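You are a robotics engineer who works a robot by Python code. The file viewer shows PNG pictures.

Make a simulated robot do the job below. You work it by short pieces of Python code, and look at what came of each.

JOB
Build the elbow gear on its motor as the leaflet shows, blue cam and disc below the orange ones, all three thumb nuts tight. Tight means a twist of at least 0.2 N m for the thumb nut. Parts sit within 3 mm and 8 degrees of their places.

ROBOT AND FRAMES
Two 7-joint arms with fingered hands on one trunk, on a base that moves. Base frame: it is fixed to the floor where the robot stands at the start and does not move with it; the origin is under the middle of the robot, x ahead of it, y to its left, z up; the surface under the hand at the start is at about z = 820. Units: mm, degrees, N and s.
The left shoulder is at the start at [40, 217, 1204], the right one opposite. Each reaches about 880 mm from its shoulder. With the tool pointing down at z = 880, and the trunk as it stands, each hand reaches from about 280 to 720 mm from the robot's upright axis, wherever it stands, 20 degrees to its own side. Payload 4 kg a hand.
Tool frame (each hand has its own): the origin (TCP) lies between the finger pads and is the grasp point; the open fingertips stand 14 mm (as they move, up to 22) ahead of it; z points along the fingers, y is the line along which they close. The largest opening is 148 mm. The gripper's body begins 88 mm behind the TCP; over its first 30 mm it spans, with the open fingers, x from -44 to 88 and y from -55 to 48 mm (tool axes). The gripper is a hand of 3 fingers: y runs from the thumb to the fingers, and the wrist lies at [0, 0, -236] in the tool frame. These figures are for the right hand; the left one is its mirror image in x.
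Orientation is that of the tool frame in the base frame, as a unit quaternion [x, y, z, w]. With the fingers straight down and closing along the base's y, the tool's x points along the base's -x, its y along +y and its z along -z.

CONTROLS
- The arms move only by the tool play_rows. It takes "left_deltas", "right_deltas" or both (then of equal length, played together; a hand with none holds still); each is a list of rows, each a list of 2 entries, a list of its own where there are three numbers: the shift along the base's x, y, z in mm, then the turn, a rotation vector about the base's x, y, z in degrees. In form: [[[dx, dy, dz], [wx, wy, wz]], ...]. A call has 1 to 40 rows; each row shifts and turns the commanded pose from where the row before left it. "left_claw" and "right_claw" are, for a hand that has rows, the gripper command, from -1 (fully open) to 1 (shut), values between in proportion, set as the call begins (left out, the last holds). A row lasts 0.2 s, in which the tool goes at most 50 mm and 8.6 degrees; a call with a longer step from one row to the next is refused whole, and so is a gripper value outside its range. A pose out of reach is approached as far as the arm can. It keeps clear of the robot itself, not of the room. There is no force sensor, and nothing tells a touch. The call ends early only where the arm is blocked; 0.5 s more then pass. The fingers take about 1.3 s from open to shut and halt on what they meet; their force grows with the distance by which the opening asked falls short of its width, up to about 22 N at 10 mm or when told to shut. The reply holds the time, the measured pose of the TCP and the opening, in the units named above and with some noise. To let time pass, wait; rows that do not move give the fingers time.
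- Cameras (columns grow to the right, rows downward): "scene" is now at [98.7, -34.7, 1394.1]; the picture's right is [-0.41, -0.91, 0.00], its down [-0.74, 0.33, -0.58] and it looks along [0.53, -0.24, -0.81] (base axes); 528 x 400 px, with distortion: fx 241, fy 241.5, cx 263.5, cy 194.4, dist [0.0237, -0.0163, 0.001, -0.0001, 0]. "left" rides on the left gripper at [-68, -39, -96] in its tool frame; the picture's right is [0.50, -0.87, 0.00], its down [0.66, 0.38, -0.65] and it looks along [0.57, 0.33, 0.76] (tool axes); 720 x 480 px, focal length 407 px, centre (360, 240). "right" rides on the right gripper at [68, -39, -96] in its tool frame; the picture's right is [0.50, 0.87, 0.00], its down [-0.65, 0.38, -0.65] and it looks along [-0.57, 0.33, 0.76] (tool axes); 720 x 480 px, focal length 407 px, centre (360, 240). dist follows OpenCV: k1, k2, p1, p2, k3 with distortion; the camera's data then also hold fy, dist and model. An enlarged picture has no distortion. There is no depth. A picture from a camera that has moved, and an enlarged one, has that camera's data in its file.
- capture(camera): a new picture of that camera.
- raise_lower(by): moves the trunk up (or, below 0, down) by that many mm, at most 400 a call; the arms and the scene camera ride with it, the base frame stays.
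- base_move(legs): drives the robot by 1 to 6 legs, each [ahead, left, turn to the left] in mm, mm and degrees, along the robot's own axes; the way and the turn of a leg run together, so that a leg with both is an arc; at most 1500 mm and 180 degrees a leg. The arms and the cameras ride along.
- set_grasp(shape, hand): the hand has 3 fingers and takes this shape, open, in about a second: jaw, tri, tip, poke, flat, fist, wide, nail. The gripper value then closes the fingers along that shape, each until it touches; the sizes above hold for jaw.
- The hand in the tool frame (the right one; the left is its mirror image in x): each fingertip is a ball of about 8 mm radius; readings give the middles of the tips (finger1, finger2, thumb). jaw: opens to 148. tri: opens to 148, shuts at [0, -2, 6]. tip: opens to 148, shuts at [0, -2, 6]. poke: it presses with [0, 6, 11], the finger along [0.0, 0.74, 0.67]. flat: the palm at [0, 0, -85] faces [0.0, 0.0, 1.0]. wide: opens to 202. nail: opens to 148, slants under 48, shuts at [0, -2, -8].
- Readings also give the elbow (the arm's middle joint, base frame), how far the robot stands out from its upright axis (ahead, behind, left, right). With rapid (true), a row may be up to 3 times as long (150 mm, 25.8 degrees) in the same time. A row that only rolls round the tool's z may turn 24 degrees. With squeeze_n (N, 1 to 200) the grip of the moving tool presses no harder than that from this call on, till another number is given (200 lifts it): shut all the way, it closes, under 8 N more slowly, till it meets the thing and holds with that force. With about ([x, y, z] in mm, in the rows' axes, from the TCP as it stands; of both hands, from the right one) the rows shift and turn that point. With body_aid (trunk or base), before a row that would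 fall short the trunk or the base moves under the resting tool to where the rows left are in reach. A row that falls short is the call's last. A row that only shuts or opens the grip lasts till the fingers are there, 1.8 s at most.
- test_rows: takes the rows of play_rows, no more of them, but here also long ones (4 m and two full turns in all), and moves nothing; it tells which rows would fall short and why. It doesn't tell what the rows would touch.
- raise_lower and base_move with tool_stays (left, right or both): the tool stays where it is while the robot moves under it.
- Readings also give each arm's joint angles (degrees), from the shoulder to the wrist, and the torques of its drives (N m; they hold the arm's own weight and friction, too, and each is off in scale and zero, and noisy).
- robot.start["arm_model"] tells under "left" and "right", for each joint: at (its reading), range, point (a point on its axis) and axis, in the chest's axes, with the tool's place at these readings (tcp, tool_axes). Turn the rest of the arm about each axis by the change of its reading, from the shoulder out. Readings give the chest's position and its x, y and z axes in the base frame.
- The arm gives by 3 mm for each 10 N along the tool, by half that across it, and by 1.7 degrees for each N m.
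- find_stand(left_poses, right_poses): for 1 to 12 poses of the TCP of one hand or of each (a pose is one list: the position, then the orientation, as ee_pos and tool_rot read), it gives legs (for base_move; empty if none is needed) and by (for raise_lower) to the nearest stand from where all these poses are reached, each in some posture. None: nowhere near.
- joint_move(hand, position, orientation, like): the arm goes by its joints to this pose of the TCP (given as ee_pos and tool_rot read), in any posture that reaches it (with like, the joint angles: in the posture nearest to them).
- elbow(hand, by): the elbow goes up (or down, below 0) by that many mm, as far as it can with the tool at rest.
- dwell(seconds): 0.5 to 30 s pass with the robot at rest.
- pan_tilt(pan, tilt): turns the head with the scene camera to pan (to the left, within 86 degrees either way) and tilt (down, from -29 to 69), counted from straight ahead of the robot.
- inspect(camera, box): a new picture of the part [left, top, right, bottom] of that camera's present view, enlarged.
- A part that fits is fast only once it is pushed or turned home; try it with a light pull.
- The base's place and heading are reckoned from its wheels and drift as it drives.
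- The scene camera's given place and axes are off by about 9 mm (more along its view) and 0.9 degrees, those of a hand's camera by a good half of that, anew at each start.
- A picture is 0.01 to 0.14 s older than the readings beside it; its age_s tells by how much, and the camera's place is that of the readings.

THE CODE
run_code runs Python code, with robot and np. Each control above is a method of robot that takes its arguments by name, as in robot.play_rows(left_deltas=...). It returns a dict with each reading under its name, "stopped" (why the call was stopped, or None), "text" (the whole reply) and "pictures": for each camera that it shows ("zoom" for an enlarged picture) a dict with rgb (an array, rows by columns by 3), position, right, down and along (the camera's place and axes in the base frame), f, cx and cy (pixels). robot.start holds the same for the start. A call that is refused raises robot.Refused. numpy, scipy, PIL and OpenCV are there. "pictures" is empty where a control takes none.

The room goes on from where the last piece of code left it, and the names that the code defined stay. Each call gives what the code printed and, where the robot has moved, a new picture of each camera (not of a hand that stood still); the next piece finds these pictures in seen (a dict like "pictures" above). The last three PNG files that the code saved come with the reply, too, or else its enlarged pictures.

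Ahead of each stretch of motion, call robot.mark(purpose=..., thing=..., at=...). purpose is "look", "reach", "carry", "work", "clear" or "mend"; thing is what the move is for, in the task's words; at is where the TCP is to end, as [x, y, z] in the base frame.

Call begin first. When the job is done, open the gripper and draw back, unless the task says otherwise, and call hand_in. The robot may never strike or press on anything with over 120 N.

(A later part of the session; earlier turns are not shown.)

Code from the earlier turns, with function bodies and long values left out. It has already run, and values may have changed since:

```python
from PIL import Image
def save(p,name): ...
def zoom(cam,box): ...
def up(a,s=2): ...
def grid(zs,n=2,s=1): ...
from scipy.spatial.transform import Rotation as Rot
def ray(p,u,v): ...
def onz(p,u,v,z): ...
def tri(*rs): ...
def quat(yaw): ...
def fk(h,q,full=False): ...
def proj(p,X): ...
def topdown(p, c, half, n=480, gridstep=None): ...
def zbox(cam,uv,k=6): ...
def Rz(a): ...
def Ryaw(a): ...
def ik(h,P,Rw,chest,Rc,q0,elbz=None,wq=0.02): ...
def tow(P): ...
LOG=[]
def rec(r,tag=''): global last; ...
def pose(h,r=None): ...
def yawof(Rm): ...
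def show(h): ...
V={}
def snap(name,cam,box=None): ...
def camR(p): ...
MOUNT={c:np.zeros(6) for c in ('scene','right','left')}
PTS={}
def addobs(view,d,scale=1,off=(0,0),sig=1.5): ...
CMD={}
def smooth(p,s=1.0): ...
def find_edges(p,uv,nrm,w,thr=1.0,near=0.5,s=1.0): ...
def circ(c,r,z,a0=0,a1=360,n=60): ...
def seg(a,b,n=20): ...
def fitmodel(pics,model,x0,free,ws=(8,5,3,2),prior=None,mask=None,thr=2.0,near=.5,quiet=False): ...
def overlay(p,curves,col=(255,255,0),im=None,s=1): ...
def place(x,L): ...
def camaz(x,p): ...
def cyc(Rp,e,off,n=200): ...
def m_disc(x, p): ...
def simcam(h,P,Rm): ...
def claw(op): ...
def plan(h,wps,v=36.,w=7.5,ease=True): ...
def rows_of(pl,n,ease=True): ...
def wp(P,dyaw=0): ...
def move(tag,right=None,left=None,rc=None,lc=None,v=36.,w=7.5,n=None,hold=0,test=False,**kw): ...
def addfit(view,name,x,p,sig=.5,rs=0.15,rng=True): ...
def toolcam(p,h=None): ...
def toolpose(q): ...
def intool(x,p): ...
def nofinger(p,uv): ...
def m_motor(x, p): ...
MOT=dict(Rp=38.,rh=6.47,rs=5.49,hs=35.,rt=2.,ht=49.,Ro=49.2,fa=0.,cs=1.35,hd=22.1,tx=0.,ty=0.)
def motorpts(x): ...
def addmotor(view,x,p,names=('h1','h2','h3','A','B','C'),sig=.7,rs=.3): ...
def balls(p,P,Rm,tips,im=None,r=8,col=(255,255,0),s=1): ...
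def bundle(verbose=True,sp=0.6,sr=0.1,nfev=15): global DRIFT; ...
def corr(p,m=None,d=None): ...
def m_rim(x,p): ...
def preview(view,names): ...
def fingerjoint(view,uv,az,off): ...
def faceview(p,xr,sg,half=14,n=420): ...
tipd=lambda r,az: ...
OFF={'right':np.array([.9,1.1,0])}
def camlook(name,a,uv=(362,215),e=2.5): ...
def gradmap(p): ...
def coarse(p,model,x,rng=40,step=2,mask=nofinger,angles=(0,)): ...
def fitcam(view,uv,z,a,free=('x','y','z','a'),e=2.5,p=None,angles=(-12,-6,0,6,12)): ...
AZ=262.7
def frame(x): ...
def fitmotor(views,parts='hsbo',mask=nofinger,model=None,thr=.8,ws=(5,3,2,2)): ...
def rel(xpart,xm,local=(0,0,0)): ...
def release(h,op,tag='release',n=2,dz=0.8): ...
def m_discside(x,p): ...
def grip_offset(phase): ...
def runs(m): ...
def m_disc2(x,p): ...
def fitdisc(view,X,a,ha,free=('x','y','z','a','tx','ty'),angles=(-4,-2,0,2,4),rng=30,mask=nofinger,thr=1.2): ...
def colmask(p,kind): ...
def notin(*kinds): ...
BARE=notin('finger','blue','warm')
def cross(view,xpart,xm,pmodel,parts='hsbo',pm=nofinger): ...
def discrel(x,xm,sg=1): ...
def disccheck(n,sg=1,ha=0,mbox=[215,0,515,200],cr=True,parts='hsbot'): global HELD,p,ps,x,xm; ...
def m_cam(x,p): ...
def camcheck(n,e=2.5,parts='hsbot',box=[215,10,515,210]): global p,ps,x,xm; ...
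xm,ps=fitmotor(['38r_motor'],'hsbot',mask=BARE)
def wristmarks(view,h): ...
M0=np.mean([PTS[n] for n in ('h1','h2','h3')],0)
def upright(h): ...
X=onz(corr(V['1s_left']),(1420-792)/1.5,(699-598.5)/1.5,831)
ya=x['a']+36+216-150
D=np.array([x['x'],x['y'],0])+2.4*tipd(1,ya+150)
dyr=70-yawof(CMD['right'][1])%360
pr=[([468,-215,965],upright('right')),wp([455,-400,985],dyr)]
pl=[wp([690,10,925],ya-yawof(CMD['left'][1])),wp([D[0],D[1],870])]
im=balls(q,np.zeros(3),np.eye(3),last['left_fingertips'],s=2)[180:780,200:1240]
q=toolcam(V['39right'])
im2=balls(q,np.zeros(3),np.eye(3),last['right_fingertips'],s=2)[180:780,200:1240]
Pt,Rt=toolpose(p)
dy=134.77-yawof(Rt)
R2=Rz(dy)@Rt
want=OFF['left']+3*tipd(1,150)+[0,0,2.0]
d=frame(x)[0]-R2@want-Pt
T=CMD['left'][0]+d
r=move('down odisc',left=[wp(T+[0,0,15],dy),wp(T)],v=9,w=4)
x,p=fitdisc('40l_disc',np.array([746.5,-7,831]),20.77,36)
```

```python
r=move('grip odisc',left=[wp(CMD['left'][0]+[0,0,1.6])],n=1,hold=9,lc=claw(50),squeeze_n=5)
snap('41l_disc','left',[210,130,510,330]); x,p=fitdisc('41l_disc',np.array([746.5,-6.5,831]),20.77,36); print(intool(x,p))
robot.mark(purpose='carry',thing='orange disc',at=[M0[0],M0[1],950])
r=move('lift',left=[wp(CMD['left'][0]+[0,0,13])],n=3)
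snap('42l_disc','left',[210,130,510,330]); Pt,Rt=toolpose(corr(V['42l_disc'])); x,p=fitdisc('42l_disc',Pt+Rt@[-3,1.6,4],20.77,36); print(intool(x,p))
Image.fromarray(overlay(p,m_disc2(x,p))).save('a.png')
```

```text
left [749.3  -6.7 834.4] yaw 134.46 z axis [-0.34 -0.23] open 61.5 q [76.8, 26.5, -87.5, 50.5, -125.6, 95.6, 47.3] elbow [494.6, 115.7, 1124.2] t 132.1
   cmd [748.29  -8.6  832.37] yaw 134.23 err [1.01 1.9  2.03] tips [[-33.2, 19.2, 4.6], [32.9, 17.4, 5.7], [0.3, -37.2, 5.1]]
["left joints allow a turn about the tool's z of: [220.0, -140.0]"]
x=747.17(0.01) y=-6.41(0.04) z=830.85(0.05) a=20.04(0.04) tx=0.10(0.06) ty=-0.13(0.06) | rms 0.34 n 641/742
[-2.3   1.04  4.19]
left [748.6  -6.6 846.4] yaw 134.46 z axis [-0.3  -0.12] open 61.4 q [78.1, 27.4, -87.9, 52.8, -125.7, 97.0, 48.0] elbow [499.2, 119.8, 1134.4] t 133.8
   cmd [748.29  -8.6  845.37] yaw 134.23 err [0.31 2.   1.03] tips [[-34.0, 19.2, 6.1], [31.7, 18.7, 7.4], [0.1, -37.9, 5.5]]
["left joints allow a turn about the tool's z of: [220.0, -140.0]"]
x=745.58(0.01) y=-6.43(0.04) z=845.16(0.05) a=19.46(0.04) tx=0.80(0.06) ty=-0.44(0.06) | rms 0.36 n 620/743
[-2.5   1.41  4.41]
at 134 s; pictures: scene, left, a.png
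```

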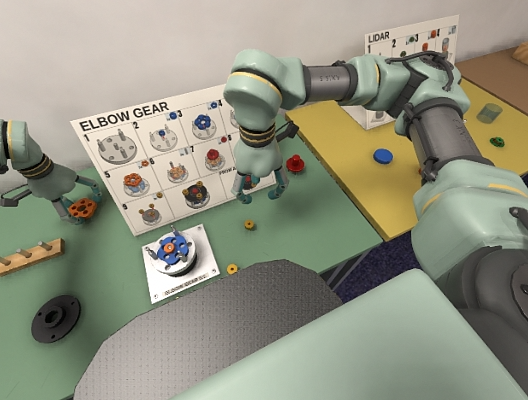

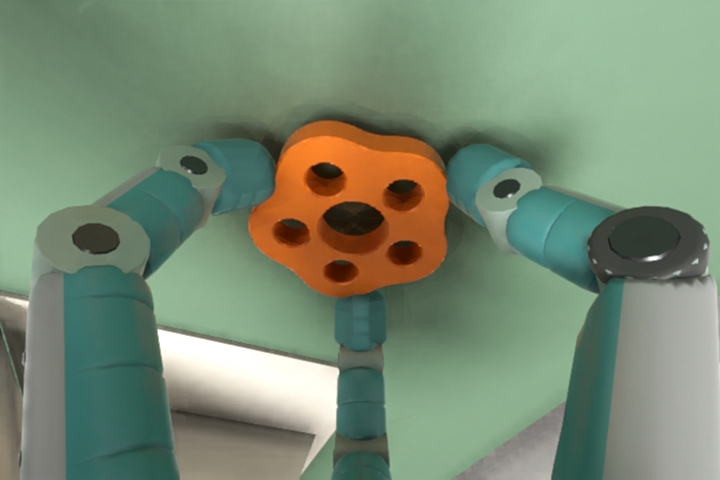

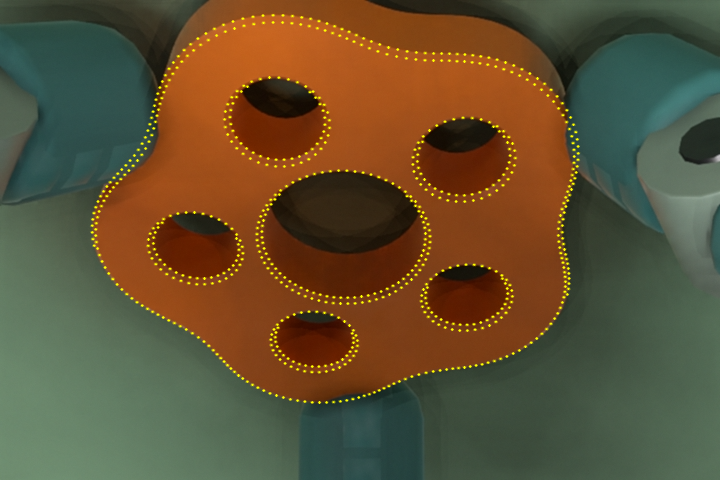

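```python
HELD=intool(x,p); Pt,Rt=toolpose(p); dy=10.7-x['a']; R2=Rz(dy)@Rt
tgt=M0[:2]-2.5*tipd(1,AZ)[:2]-(R2@HELD)[:2]-[.3,1.2]; print(dy,tgt)
P=CMD['left'][0]
path=[wp(P+[-5,0,22]),([640,0,930],[-.6,.3,0]),wp([530,-35,958],dy*.5),wp([tgt[0]+2,tgt[1]+25,958],dy*.5),wp([*tgt,952])]
move('t',left=path+[wp([*tgt,905])],test=True)
robot.mark(purpose='carry',thing='orange disc',at=[*tgt,952])
r=move('carry odisc',left=path,v=28)
H_='left'; OBOX=[200,310,370,440]
def disccheck(n,sg=1,ha=0,mbox=[215,0,515,200],cr=1,parts='hsbot'):
    global xm,ps,x,p,HELD
    snap(n+'h_disc',H_,[210,130,510,330]); snap(n+'h_motor',H_,mbox); 
    Pt,Rt=toolpose(corr(V[n+'h_disc'])); x,p=fitdisc(n+'h_disc',Pt+Rt@HELD,AZ+(0 if sg>0 else 36),ha,angles=(-2,0,2),rng=16); HELD=intool(x,p); print('held',HELD)
    xm,ps=fitmotor([n+'h_motor'],parts,mask=BARE); o=discrel(x,xm,sg); ims=[overlay(p,m_disc2(x,p)),overlay(ps[0],m_motor(xm,ps[0]))]
    snap(n+'s','scene',zbox('scene',(170,252))); ims.append(cross(n+'s',x,xm,m_disc2))
    snap(n+'o','left' if H_=='right' else 'right',OBOX); ims.append(cross(n+'o',x,xm,m_disc2))
    Image.fromarray(grid(ims)).save('a.png'); return o
d,da,t=disccheck('43',sg=-1,ha=36)
```

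```text
-8.763144485305446 [ 474.72 -181.01]
15 every row is in reach
left fingertips at the last pose, as now bent (base frame): [[439.0, -163.0, 901.0], [478.0, -217.0, 901.0], [505.0, -158.0, 901.0]]
left [ 472.9 -180.2  952.2] yaw 125.74 z axis [-0.78 -0.76] open 60.7 q [82.2, 24.4, -83.2, 121.3, -133.8, 117.9, 99.7] elbow [506.4, 99.9, 1160.2] t 138.0
   cmd [ 474.72 -181.01  952.  ] yaw 125.47 err [-1.82  0.81  0.2 ] tips [[-32.7, 19.3, 5.9], [33.5, 18.0, 4.5], [-0.1, -38.2, 5.9]]
["left joints allow a turn about the tool's z of: [290.0, -100.0]"]
x=471.92(0.01) y=-179.97(0.04) z=948.17(0.05) a=299.46(0.05) tx=-1.50(0.07) ty=0.60(0.07) | rms 0.45 n 642/739
held [-2.15  0.93  4.49]
x=473.16(0.02) y=-181.24(0.03) z=881.62(0.10) a=262.77(0.04) tx=-0.11(0.06) ty=0.03(0.05) | rms 0.30 n 190/464
disc bottom centre off [-1.7  -1.61 55.55] turn 0.69 tilt [-1.38  0.58]
43s sees extra [-0.11  0.02]
43o sees extra [-0.41  0.1 ]
at 138 s; pictures: scene, left, a.png
```

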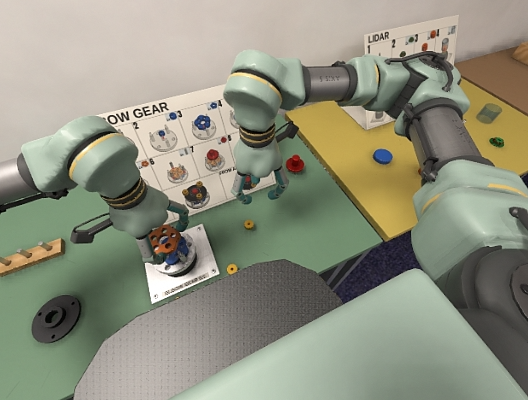

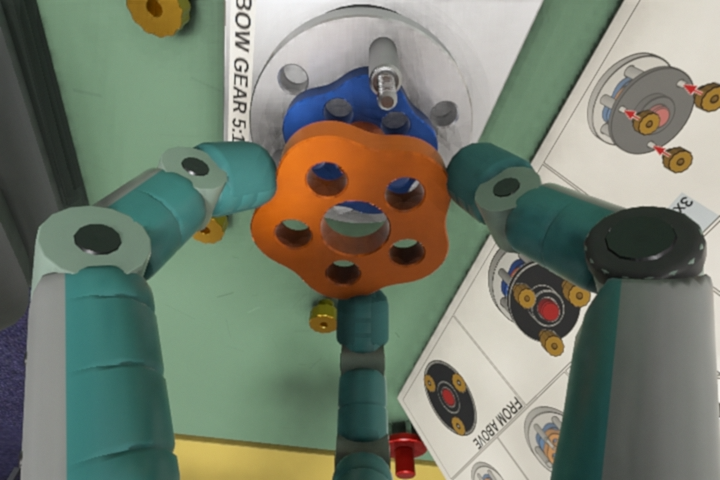

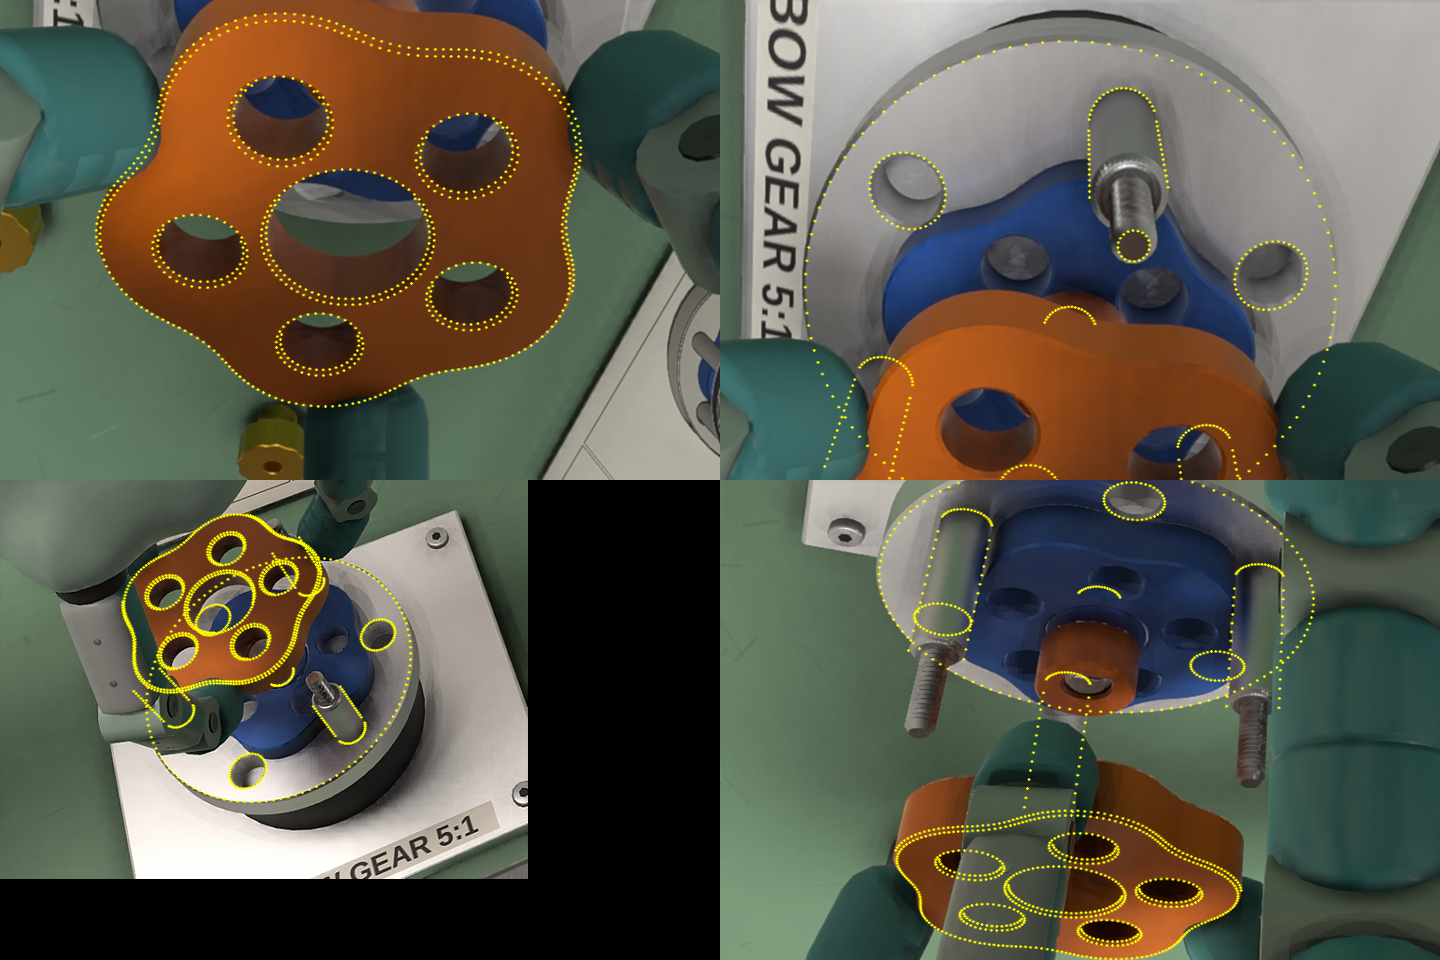

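```python
T=CMD['left'][0]+[1.4,1.2,-19.5]
robot.mark(purpose='carry',thing='orange disc',at=list(T))
r=move('over shoulders',left=[(T+[0,0,9],[.9,-.5,-.6]),wp(T)],v=6)
d,da,t=disccheck('44',sg=-1,ha=36)
```

```text
left [ 474.5 -177.1  932.8] yaw 125.23 z axis [-0.31  0.16] open 61.2 q [80.9, 24.4, -85.5, 121.0, -135.9, 116.8, 99.5] elbow [509.0, 101.0, 1146.4] t 139.4
   cmd [ 476.12 -179.81  932.5 ] yaw 124.87 err [-1.62  2.71  0.3 ] tips [[-32.7, 18.6, 4.5], [33.5, 18.0, 4.5], [-0.1, -38.2, 5.9]]
["left joints allow a turn about the tool's z of: [290.0, -90.0]"]
x=474.48(0.01) y=-176.73(0.04) z=930.19(0.06) a=298.73(0.05) tx=-0.08(0.07) ty=0.55(0.07) | rms 0.45 n 635/745
held [-2.25  0.82  4.33]
x=474.16(0.03) y=-181.22(0.04) z=882.46(0.11) a=262.92(0.05) tx=-0.03(0.06) ty=0.01(0.06) | rms 0.28 n 151/464
disc bottom centre off [-0.09  1.97 36.74] turn -0.20 tilt [-0.05  0.55]
44s sees extra [-0.07  0.15]
44o sees extra [-0.01 -0.01]
at 139 s; pictures: scene, left, a.png
```

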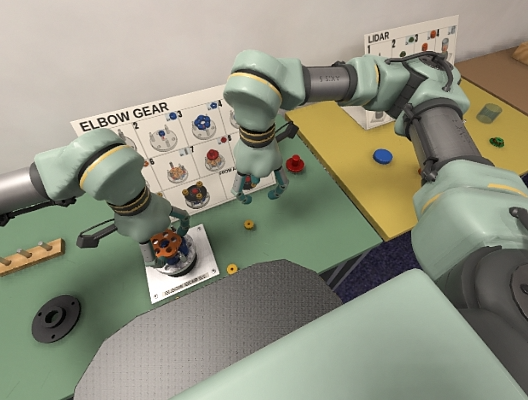

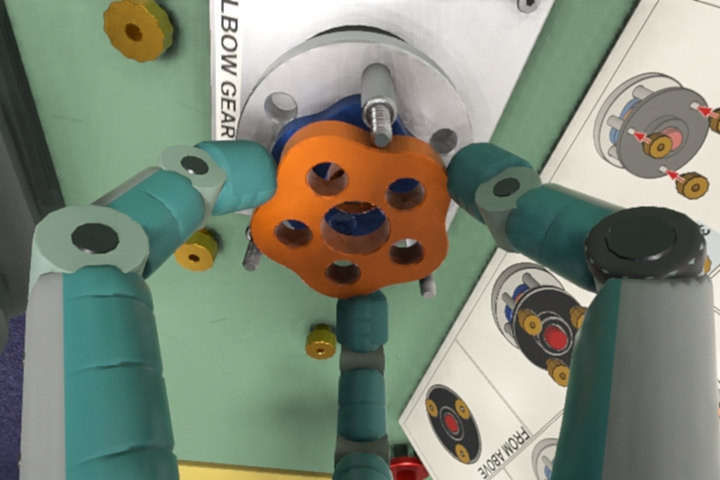

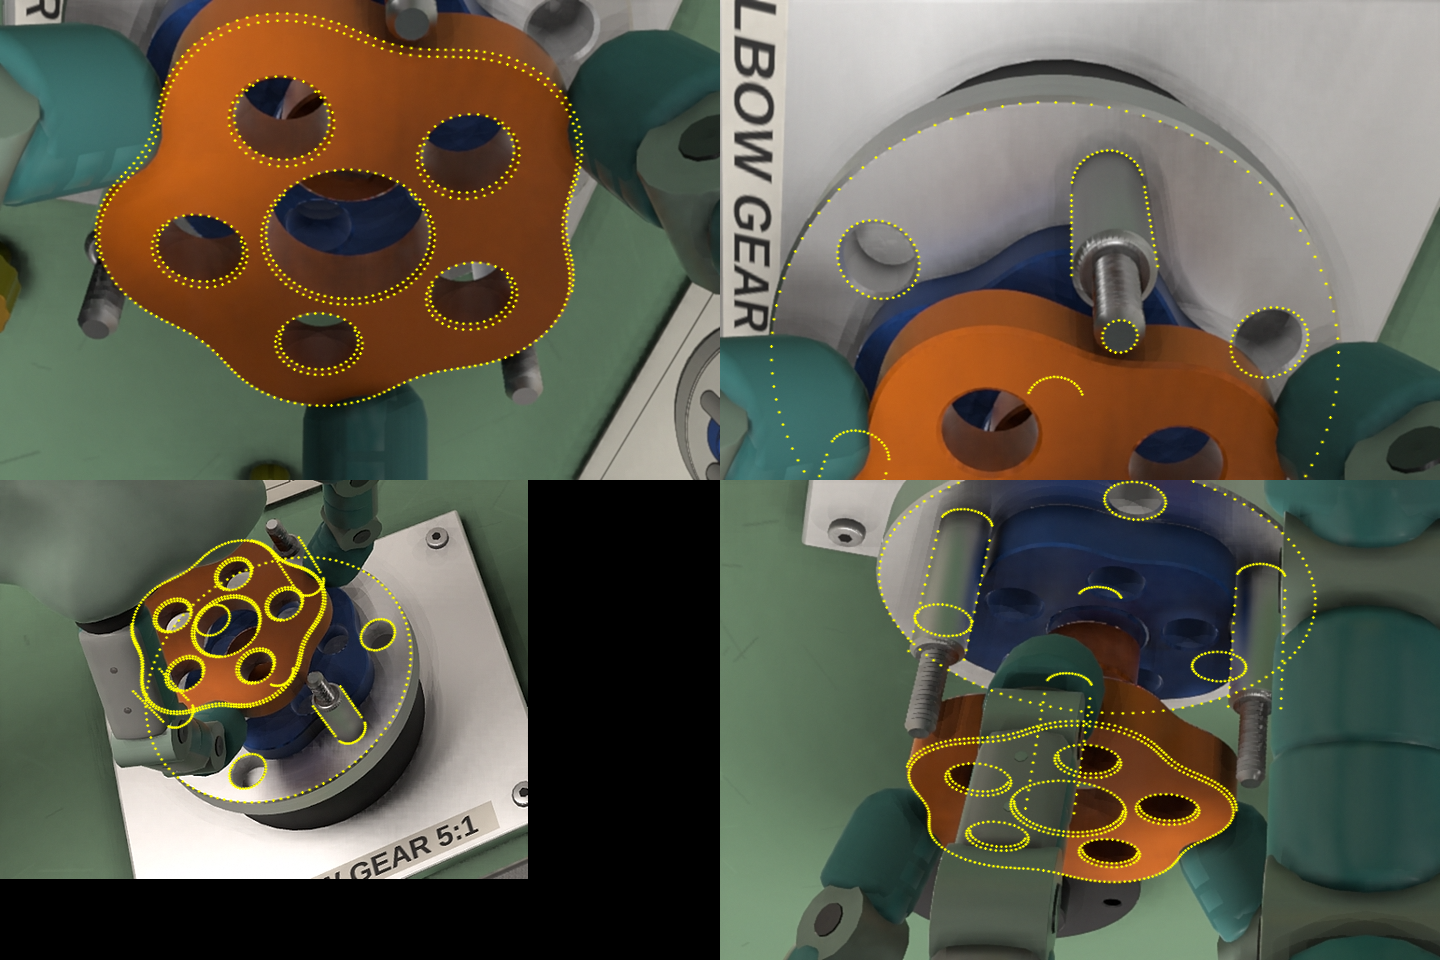

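```python
r=move('adjust',left=[wp(CMD['left'][0]+[.05,-1.45,-2.2])],n=2,hold=1)
d,da,t=disccheck('45',sg=-1,ha=36)
```

```text
left [ 475.6 -179.   931.3] yaw 125.23 z axis [-0.15  0.21] open 61.2 q [80.7, 24.2, -85.6, 120.7, -136.0, 116.7, 99.5] elbow [505.6, 97.7, 1150.7] t 140.0
   cmd [ 476.17 -181.26  930.3 ] yaw 124.87 err [-0.57  2.26  1.  ] tips [[-32.7, 18.6, 4.5], [33.5, 18.0, 4.5], [-0.1, -38.2, 5.9]]
["left joints allow a turn about the tool's z of: [290.0, -90.0]"]
x=471.81(0.01) y=-177.92(0.04) z=928.05(0.06) a=298.64(0.05) tx=-0.13(0.07) ty=0.61(0.07) | rms 0.45 n 634/745
held [-2.25  0.82  4.33]
x=470.86(0.03) y=-181.09(0.03) z=881.71(0.10) a=262.84(0.05) tx=-0.05(0.06) ty=0.05(0.06) | rms 0.30 n 157/464
disc bottom centre off [ 0.48  0.63 35.34] turn -0.20 tilt [-0.08  0.56]
45s sees extra [-0.03  0.13]
45o sees extra [-0.45 -0.17]
at 140 s; pictures: scene, a.png
```

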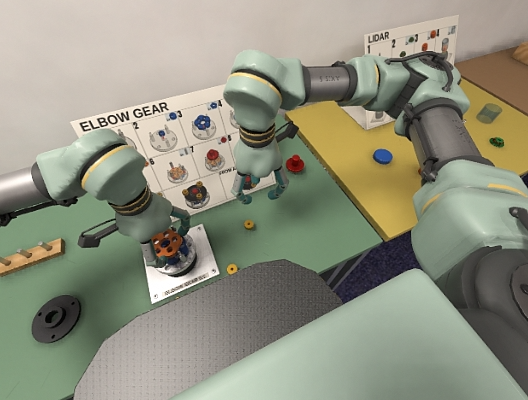

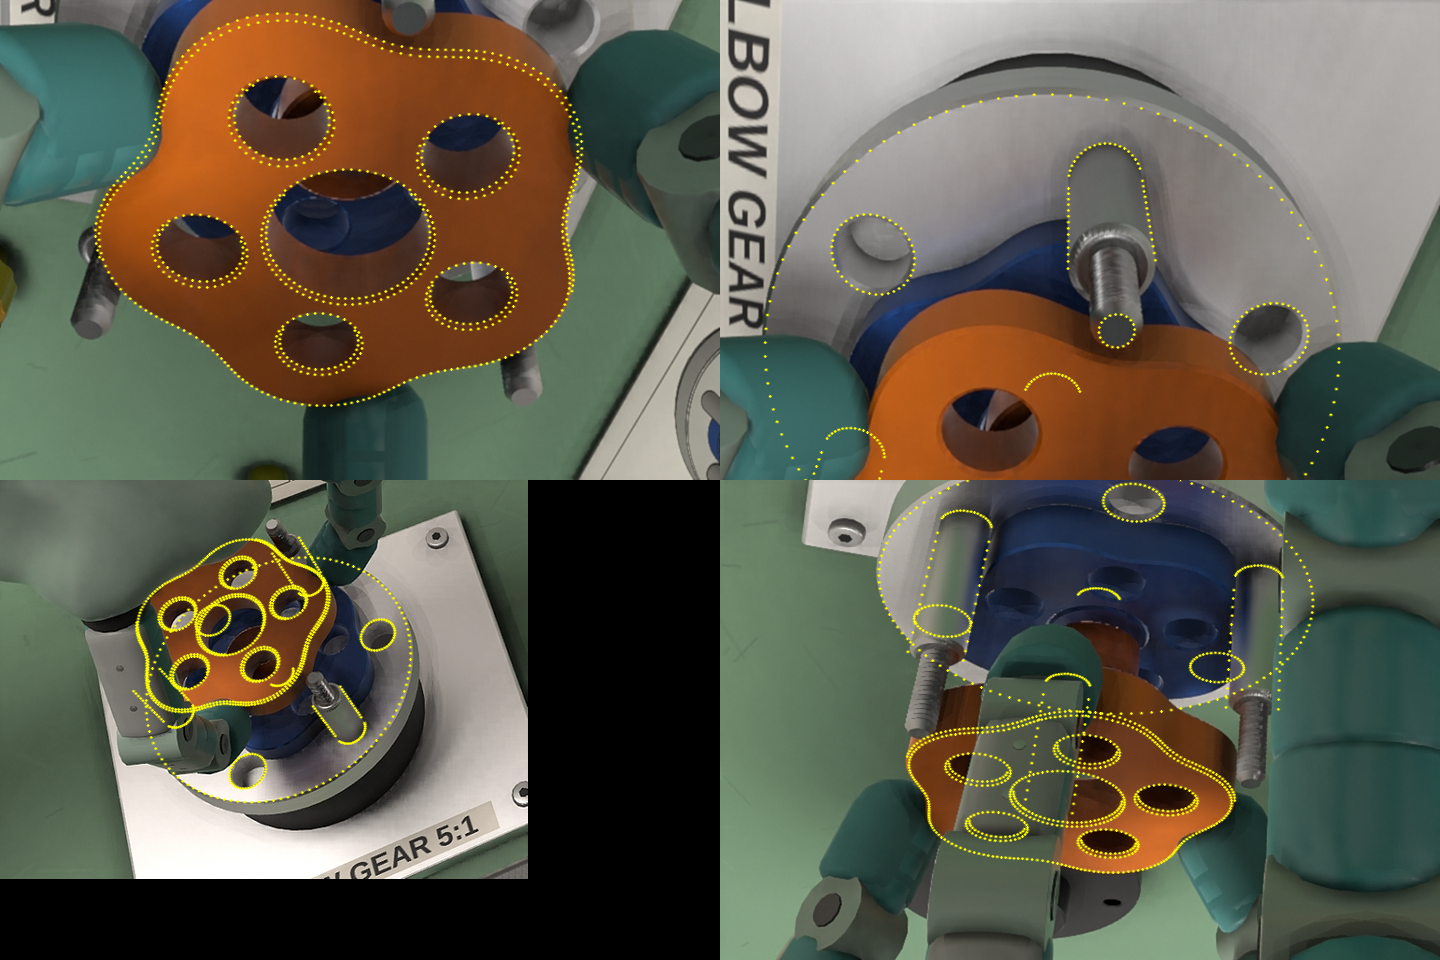

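```python
T=CMD['left'][0]+[-.3,-.6,-11]
robot.mark(purpose='carry',thing='orange disc',at=list(T+[0,0,-13]))
r=move('between studs',left=[wp(T+[0,0,10]),wp(T)],n=6)
print(r['left_joint torques'],LOG[-2][1]['left_joint torques'])
d,da,t=disccheck('46',sg=-1,ha=36,mbox=[205,10,525,223])
```

```text
left [ 475.8 -180.1  921.5] yaw 125.23 z axis [-0.31  0.16] open 61.2 q [79.6, 23.9, -86.3, 120.3, -137.1, 115.9, 99.8] elbow [506.2, 96.9, 1143.0] t 141.5
   cmd [ 475.87 -181.86  919.3 ] yaw 124.87 err [-0.07  1.76  2.2 ] tips [[-34.2, 18.9, 5.6], [32.1, 18.4, 5.9], [-0.1, -38.2, 5.9]]
["left joints allow a turn about the tool's z of: [290.0, -90.0]"]
[16.69, 0.58, 6.19, 0.4, -0.12, -0.28, 0.0] [16.23, -0.12, 6.57, 0.57, -0.05, -0.11, 0.0]
x=473.96(0.01) y=-178.99(0.04) z=917.50(0.06) a=298.57(0.05) tx=-0.27(0.07) ty=0.45(0.07) | rms 0.48 n 630/745
held [-2.54  0.81  4.27]
x=473.65(0.03) y=-180.71(0.04) z=881.40(0.12) a=262.96(0.05) tx=-0.08(0.06) ty=-0.01(0.07) | rms 0.33 n 146/464
disc bottom centre off [-0.09 -0.84 25.11] turn -0.38 tilt [-0.18  0.45]
46s sees extra [0.13 0.07]
46o sees extra [-0.27  0.61]
at 141 s; pictures: scene, left, a.png
```

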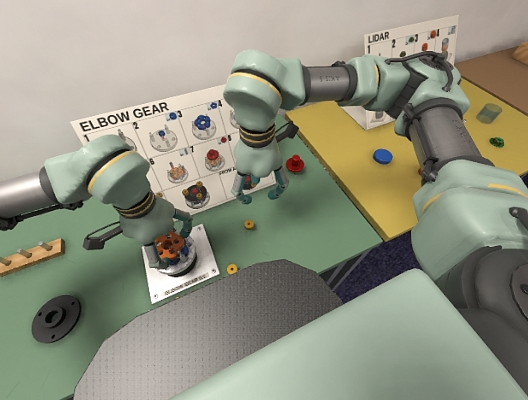

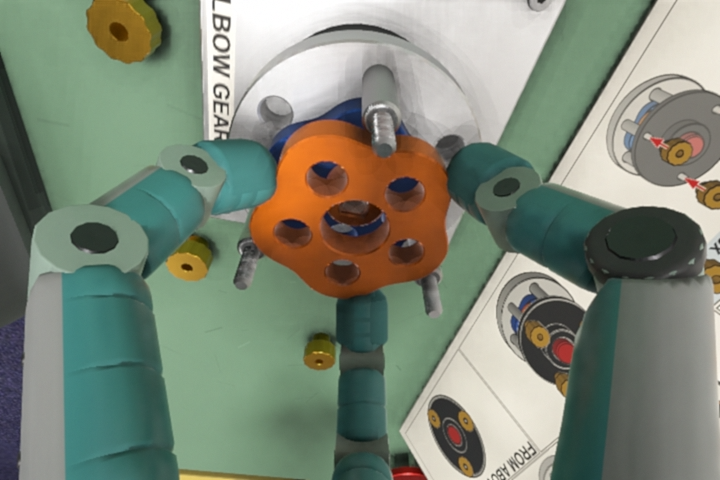

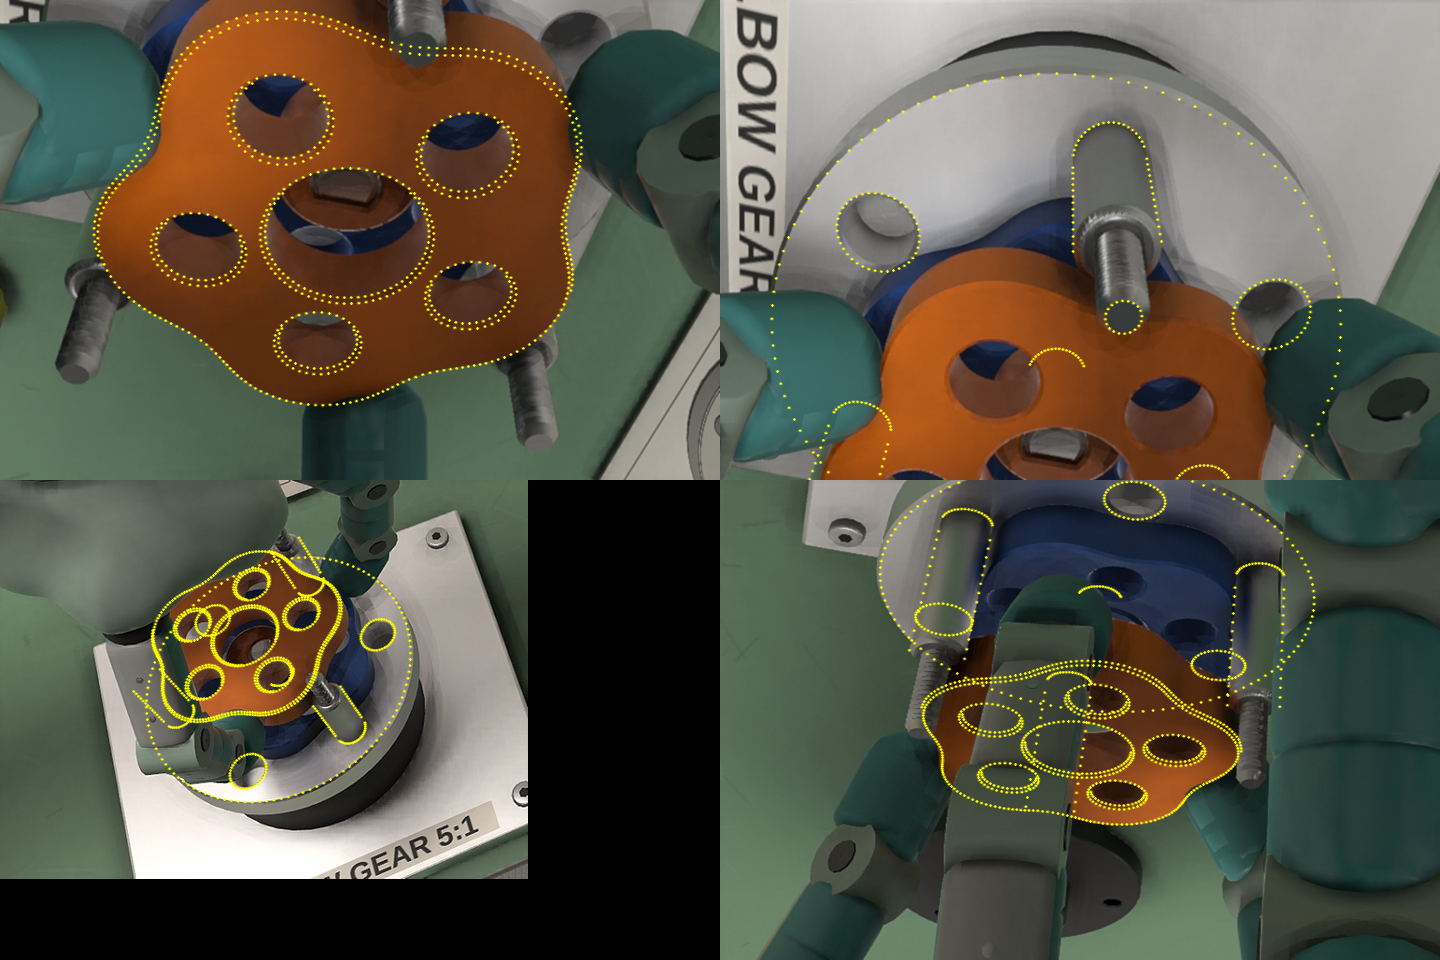

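```python
T=CMD['left'][0]+[.05,.6,-8]
r=move('onto cam',left=[wp(T+[0,0,7],.25),wp(T)],n=5)
print(r['left_joint torques'],LOG[-2][1]['left_joint torques'])
d,da,t=disccheck('47',sg=-1,ha=36,mbox=[205,10,525,223])
```

```text
left [ 476.4 -179.4  913.4] yaw 125.23 z axis [-0.31  0.16] open 61.2 q [78.8, 24.0, -86.9, 120.0, -137.8, 115.2, 99.8] elbow [504.8, 99.6, 1138.2] t 142.6
   cmd [ 475.92 -181.26  911.3 ] yaw 125.12 err [0.48 1.86 2.1 ] tips [[-33.6, 20.0, 5.5], [33.3, 18.7, 4.3], [-0.1, -38.2, 5.9]]
["left joints allow a turn about the tool's z of: [290.0, -90.0]"]
[15.99, 0.54, 6.49, 1.22, -0.1, -0.14, 0.03] [16.69, 0.58, 6.19, 0.4, -0.12, -0.28, 0.0]
x=473.70(0.01) y=-178.42(0.04) z=909.80(0.06) a=298.97(0.05) tx=-0.11(0.07) ty=-0.01(0.07) | rms 0.47 n 635/745
held [-2.47  1.3   4.39]
x=473.06(0.03) y=-180.25(0.04) z=882.08(0.12) a=262.93(0.05) tx=-0.05(0.06) ty=0.02(0.06) | rms 0.31 n 143/464
disc bottom centre off [ 0.33 -0.69 16.72] turn 0.04 tilt [-0.06 -0.03]
47s sees extra [-0.    0.03]
47o sees extra [-0.11  0.16]
at 143 s; pictures: scene, left, a.png
```

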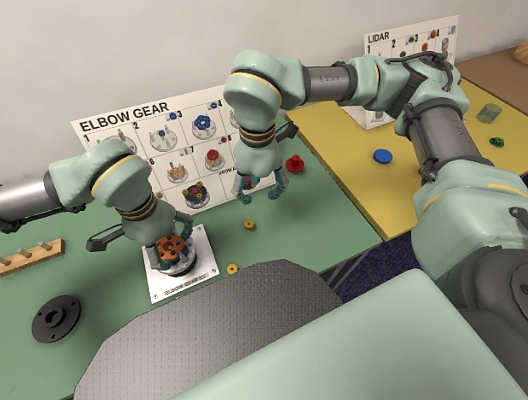

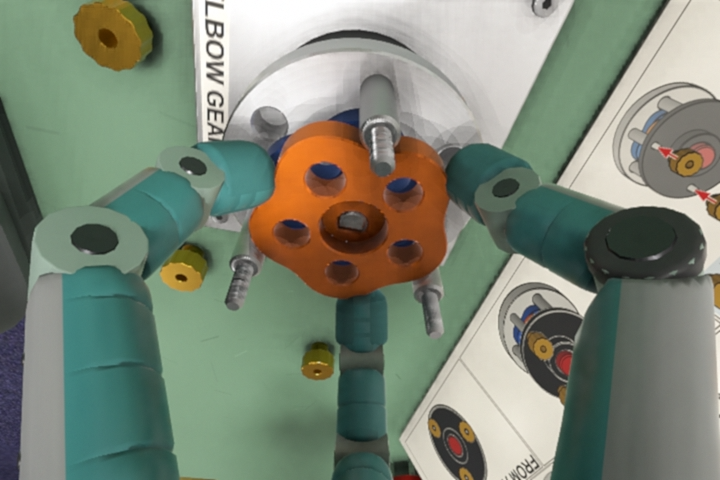

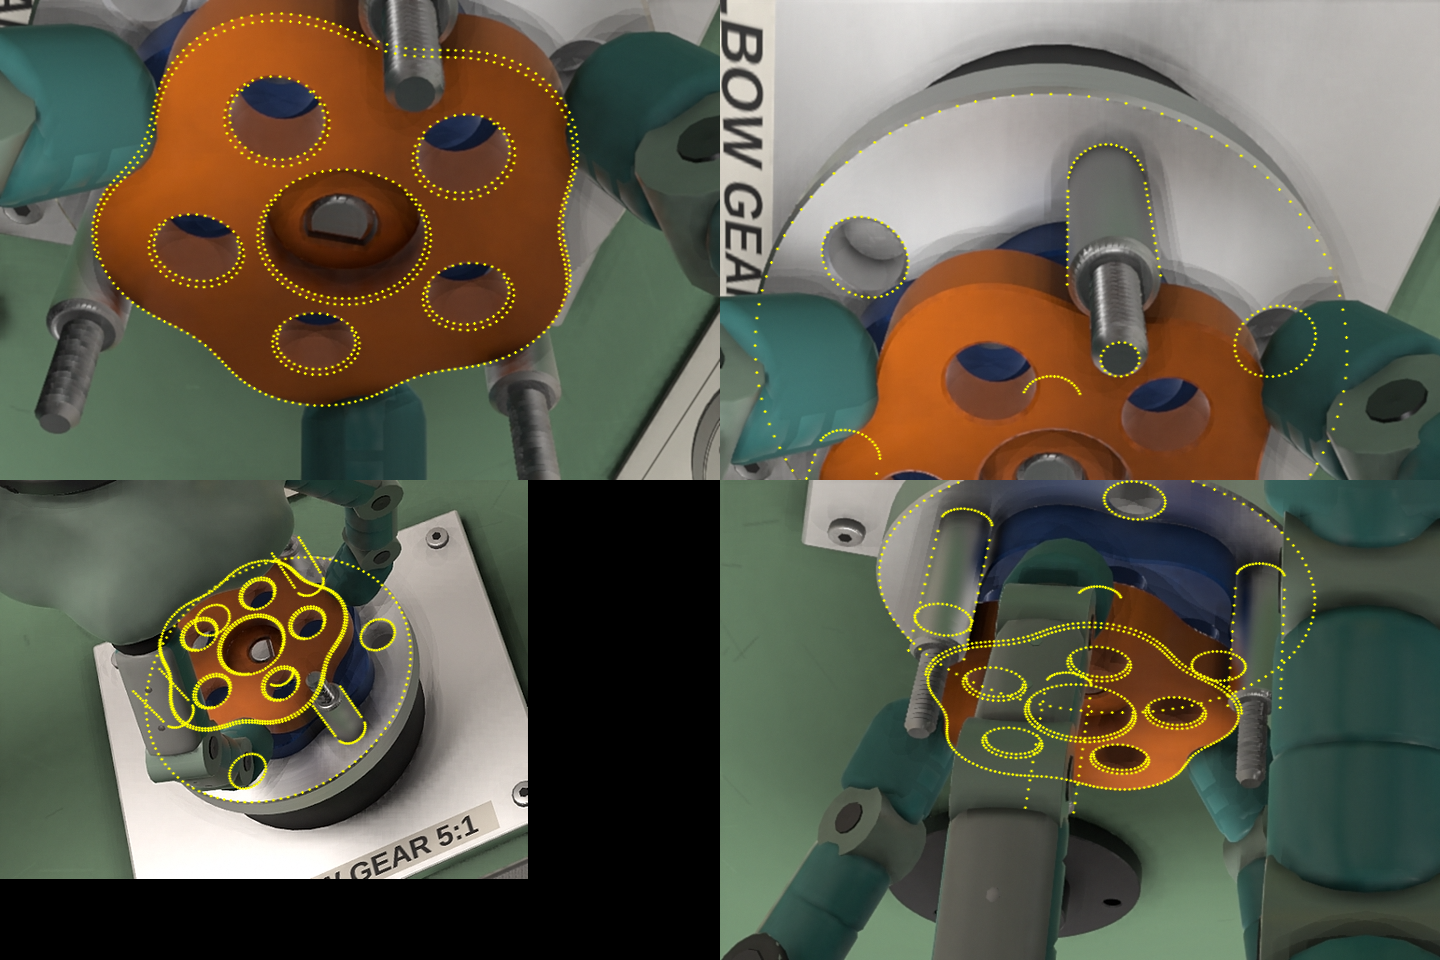

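```python
T=CMD['left'][0]+[-.2,.35,-6.3]
robot.mark(purpose='work',thing='orange disc',at=list(T))
r=move('seat',left=[wp(T)],n=3)
print(r['left_joint torques'],LOG[-2][1]['left_joint torques'])
robot.mark(purpose='clear',thing='orange disc',at=[T[0],T[1],956])
r=release('left',80)
r=move('up',left=[wp([T[0],T[1],956])],v=22)
snap('48h_motor','left',[225,0,505,225]); xm,ps=fitmotor(['48h_motor'],'hsbot',mask=BARE)
x,p=fitdisc('48h_motor',frame(xm)[0]-2.5*tipd(1,AZ)+[0,0,22],AZ+36,36,angles=(-2,0,2),rng=8); discrel(x,xm,-1)
snap('48o','right',[200,275,380,425]); snap('48s','scene',zbox('scene',(170,252)))
Image.fromarray(grid([overlay(p,m_disc(x,p)+m_motor(xm,p)),V['48o'],cross('48s',x,xm,m_disc2)])).save('a.png')
```

```text
left [ 475.9 -180.1  906.6] yaw 125.23 z axis [-0.26  0.  ] open 56.6 q [78.1, 24.0, -87.3, 119.9, -138.5, 114.6, 100.0] elbow [504.9, 100.0, 1134.7] t 143.9
   cmd [ 475.72 -180.91  905.  ] yaw 125.12 err [0.18 0.81 1.6 ] tips [[-30.5, 17.9, 5.1], [29.6, 16.6, 5.0], [0.0, -35.0, 5.1]]
["left joints allow a turn about the tool's z of: [290.0, -90.0]"]
[15.96, 1.34, 5.52, 0.07, 0.05, 0.08, -0.02] [15.99, 0.54, 6.49, 1.22, -0.1, -0.14, 0.03]
left [ 474.7 -179.4  907.4] yaw 125.23 z axis [-0.15  0.21] open 80.2 q [78.2, 24.2, -87.3, 120.1, -138.5, 114.7, 100.0] elbow [503.7, 99.8, 1131.6] t 145.4
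   cmd [ 475.72 -180.91  905.8 ] yaw 125.12 err [-1.02  1.51  1.6 ] tips [[-42.3, 24.1, 6.1], [41.6, 23.9, 5.3], [-0.2, -48.6, 6.5]]
["left joints allow a turn about the tool's z of: [290.0, -90.0]"]
left [ 478.3 -178.9  958. ] yaw 125.23 z axis [-0.15  0.21] open 80.2 q [83.7, 23.9, -83.8, 120.7, -133.3, 118.5, 98.9] elbow [507.4, 95.3, 1168.0] t 146.5
   cmd [ 475.72 -180.91  956.  ] yaw 125.12 err [2.58 2.01 2.  ] tips [[-42.3, 24.1, 6.1], [41.6, 23.9, 5.3], [-0.2, -48.6, 6.5]]
["left joints allow a turn about the tool's z of: [290.0, -100.0]"]
x=472.32(0.02) y=-180.71(0.03) z=881.29(0.08) a=262.70(0.04) tx=-0.10(0.05) ty=0.06(0.05) | rms 0.39 n 284/464
x=472.42(0.02) y=-177.90(0.05) z=903.32(0.11) a=299.95(0.07) tx=0.14(0.13) ty=0.27(0.13) | rms 0.49 n 711/807
disc bottom centre off [-0.27  0.33 11.04] turn 1.24 tilt [0.24 0.21]
48s sees extra [-0.05  0.04]
at 147 s; pictures: scene, left, a.png
```

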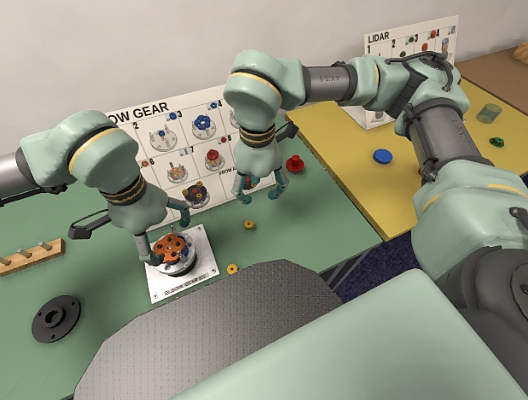

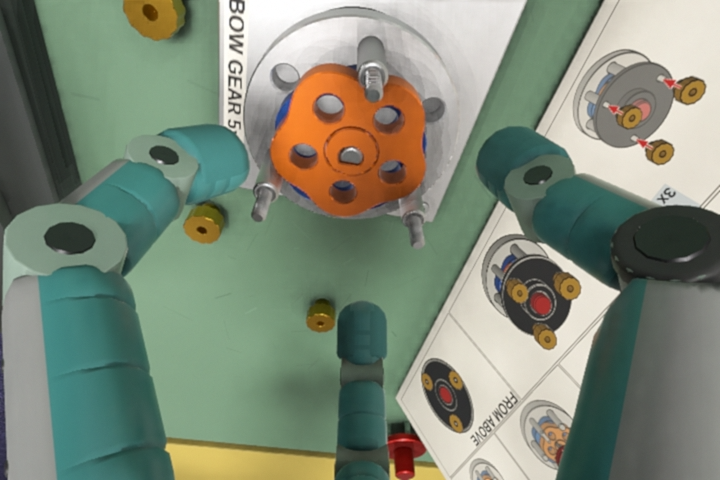

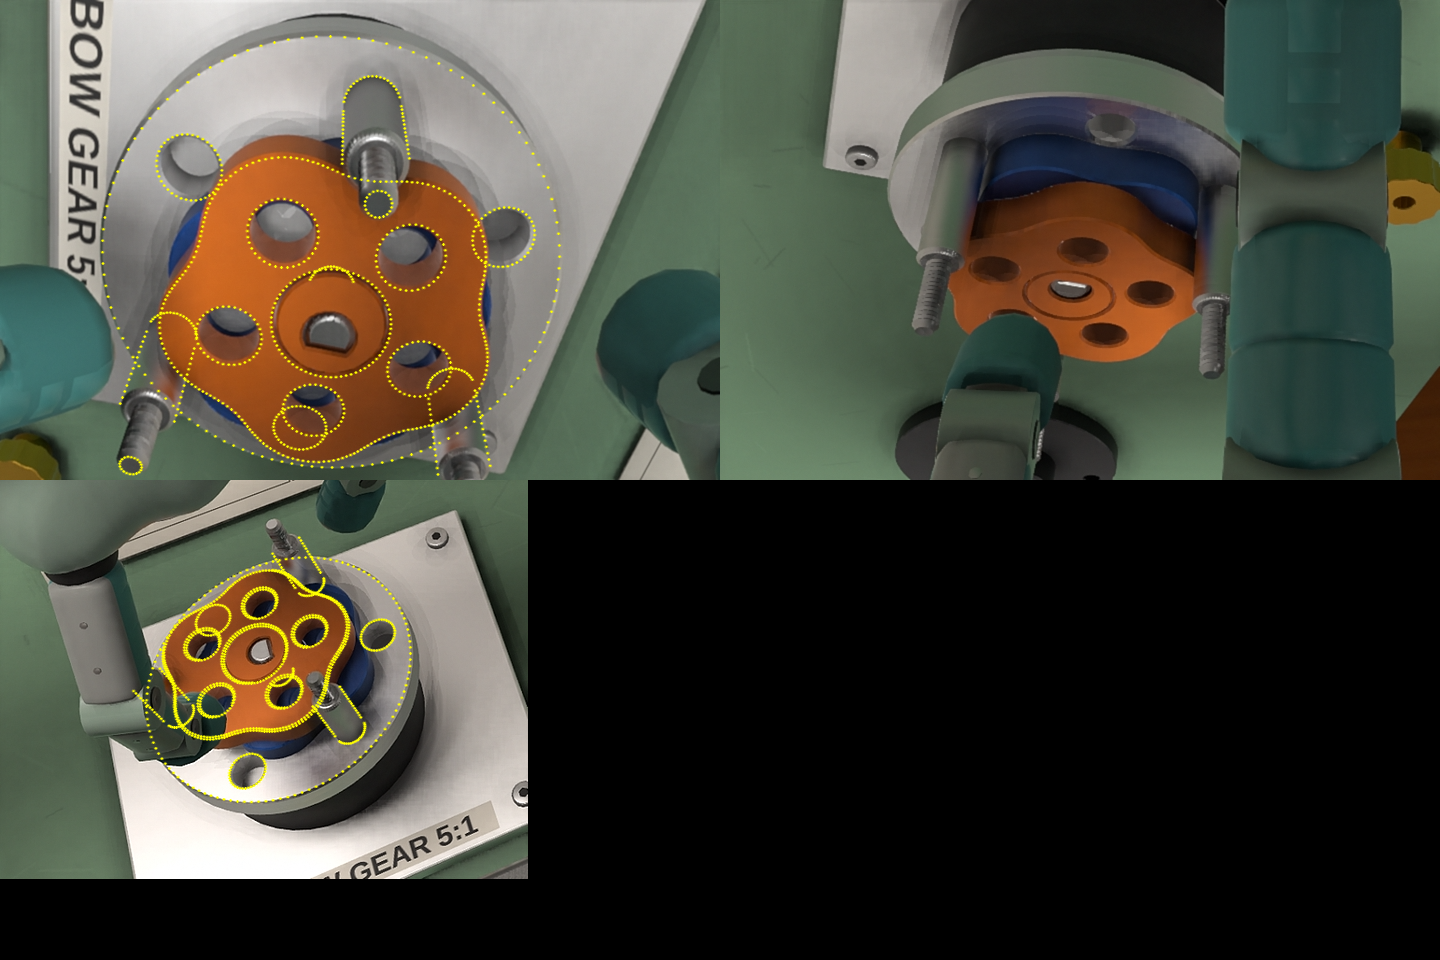

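```python
addmotor('48h_motor',xm,ps[0],names=('h2','h3','A','C'))
c=place(x,[cyc(38,2.5,5.84,2000)])[0]
for k,X in motorpts(xm).items(): print(k,(np.linalg.norm(c[:,:2]-X[:2],axis=1).min()-5.5).round(2),end='; ')
# hole depth and shoulder height
q=corr(V['6r_motor']); y=dict(MOT,x=M0[0],y=M0[1],z=M0[2],a=AZ,parts='hsbo'); y=fitmodel([q],m_motor,y,['x','y','z','a'],ws=(4,3,2),mask=BARE,thr=.8,quiet=True)
def m_holebot(x,p):
    L=[]
    for k in (1,2):
        a=np.radians(120*k); c=np.array([38*np.cos(a),38*np.sin(a)]); cl=Rz(-x['a'])@(p['position']-[x['x'],x['y'],x['z']]); az=np.degrees(np.arctan2(cl[1]-c[1],cl[0]-c[0]))+180
        L+=[circ(c,x['r1'],-x['dep'],az-50,az+50,25),circ(c,x['r1'],-.8,az-60,az+60,25)]
    return place(x,L)
y.update(r1=5.7,dep=8.); y=fitmodel([q],m_holebot,y,['dep'],ws=(8,4),thr=1); y=fitmodel([q],m_holebot,y,['dep','r1'],ws=(2,2),thr=.7)
Image.fromarray(overlay(q,m_holebot(y,q))).save('a.png')
print(PTS['p1'],PTS['p2'],PTS['p3'])
D=PTS['p1']; dy=125-yawof(CMD['left'][1])
path=[([485,-140,960],upright('left')),wp([640,55,925],dy),wp([D[0],D[1],898])]
robot.mark(purpose='reach',thing='pin',at=[D[0],D[1],898])
r=move('to pin1',left=path,lc=claw(24))
```

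```text
h1 0.64; B 0.88; h3 0.82; A 0.07; h2 -0.21; C 0.1; dep=10.27(0.07) | rms 0.42 n 98/100
dep=10.21(0.10) r1=5.66(0.02) | rms 0.27 n 100/100
[666.21  81.9  868.06] [671.63 126.64 868.1 ] [677.65 171.4  867.98]
left [667.7  84.3 898. ] yaw 125.33 z axis [ 0.1  -0.05] open 23.7 q [82.0, 50.3, -89.2, 84.8, -125.9, 101.0, 46.1] elbow [435.3, 248.2, 1168.7] t 149.9
   cmd [666.21  81.9  898.  ] yaw 125.00 err [1.49 2.4  0.  ] tips [[-16.7, 10.0, 6.0], [18.6, 10.3, 6.1], [-0.1, -20.3, 5.8]]
["left joints allow a turn about the tool's z of: [220.0, -150.0]"]
at 150 s; pictures: scene, left, a.png
```

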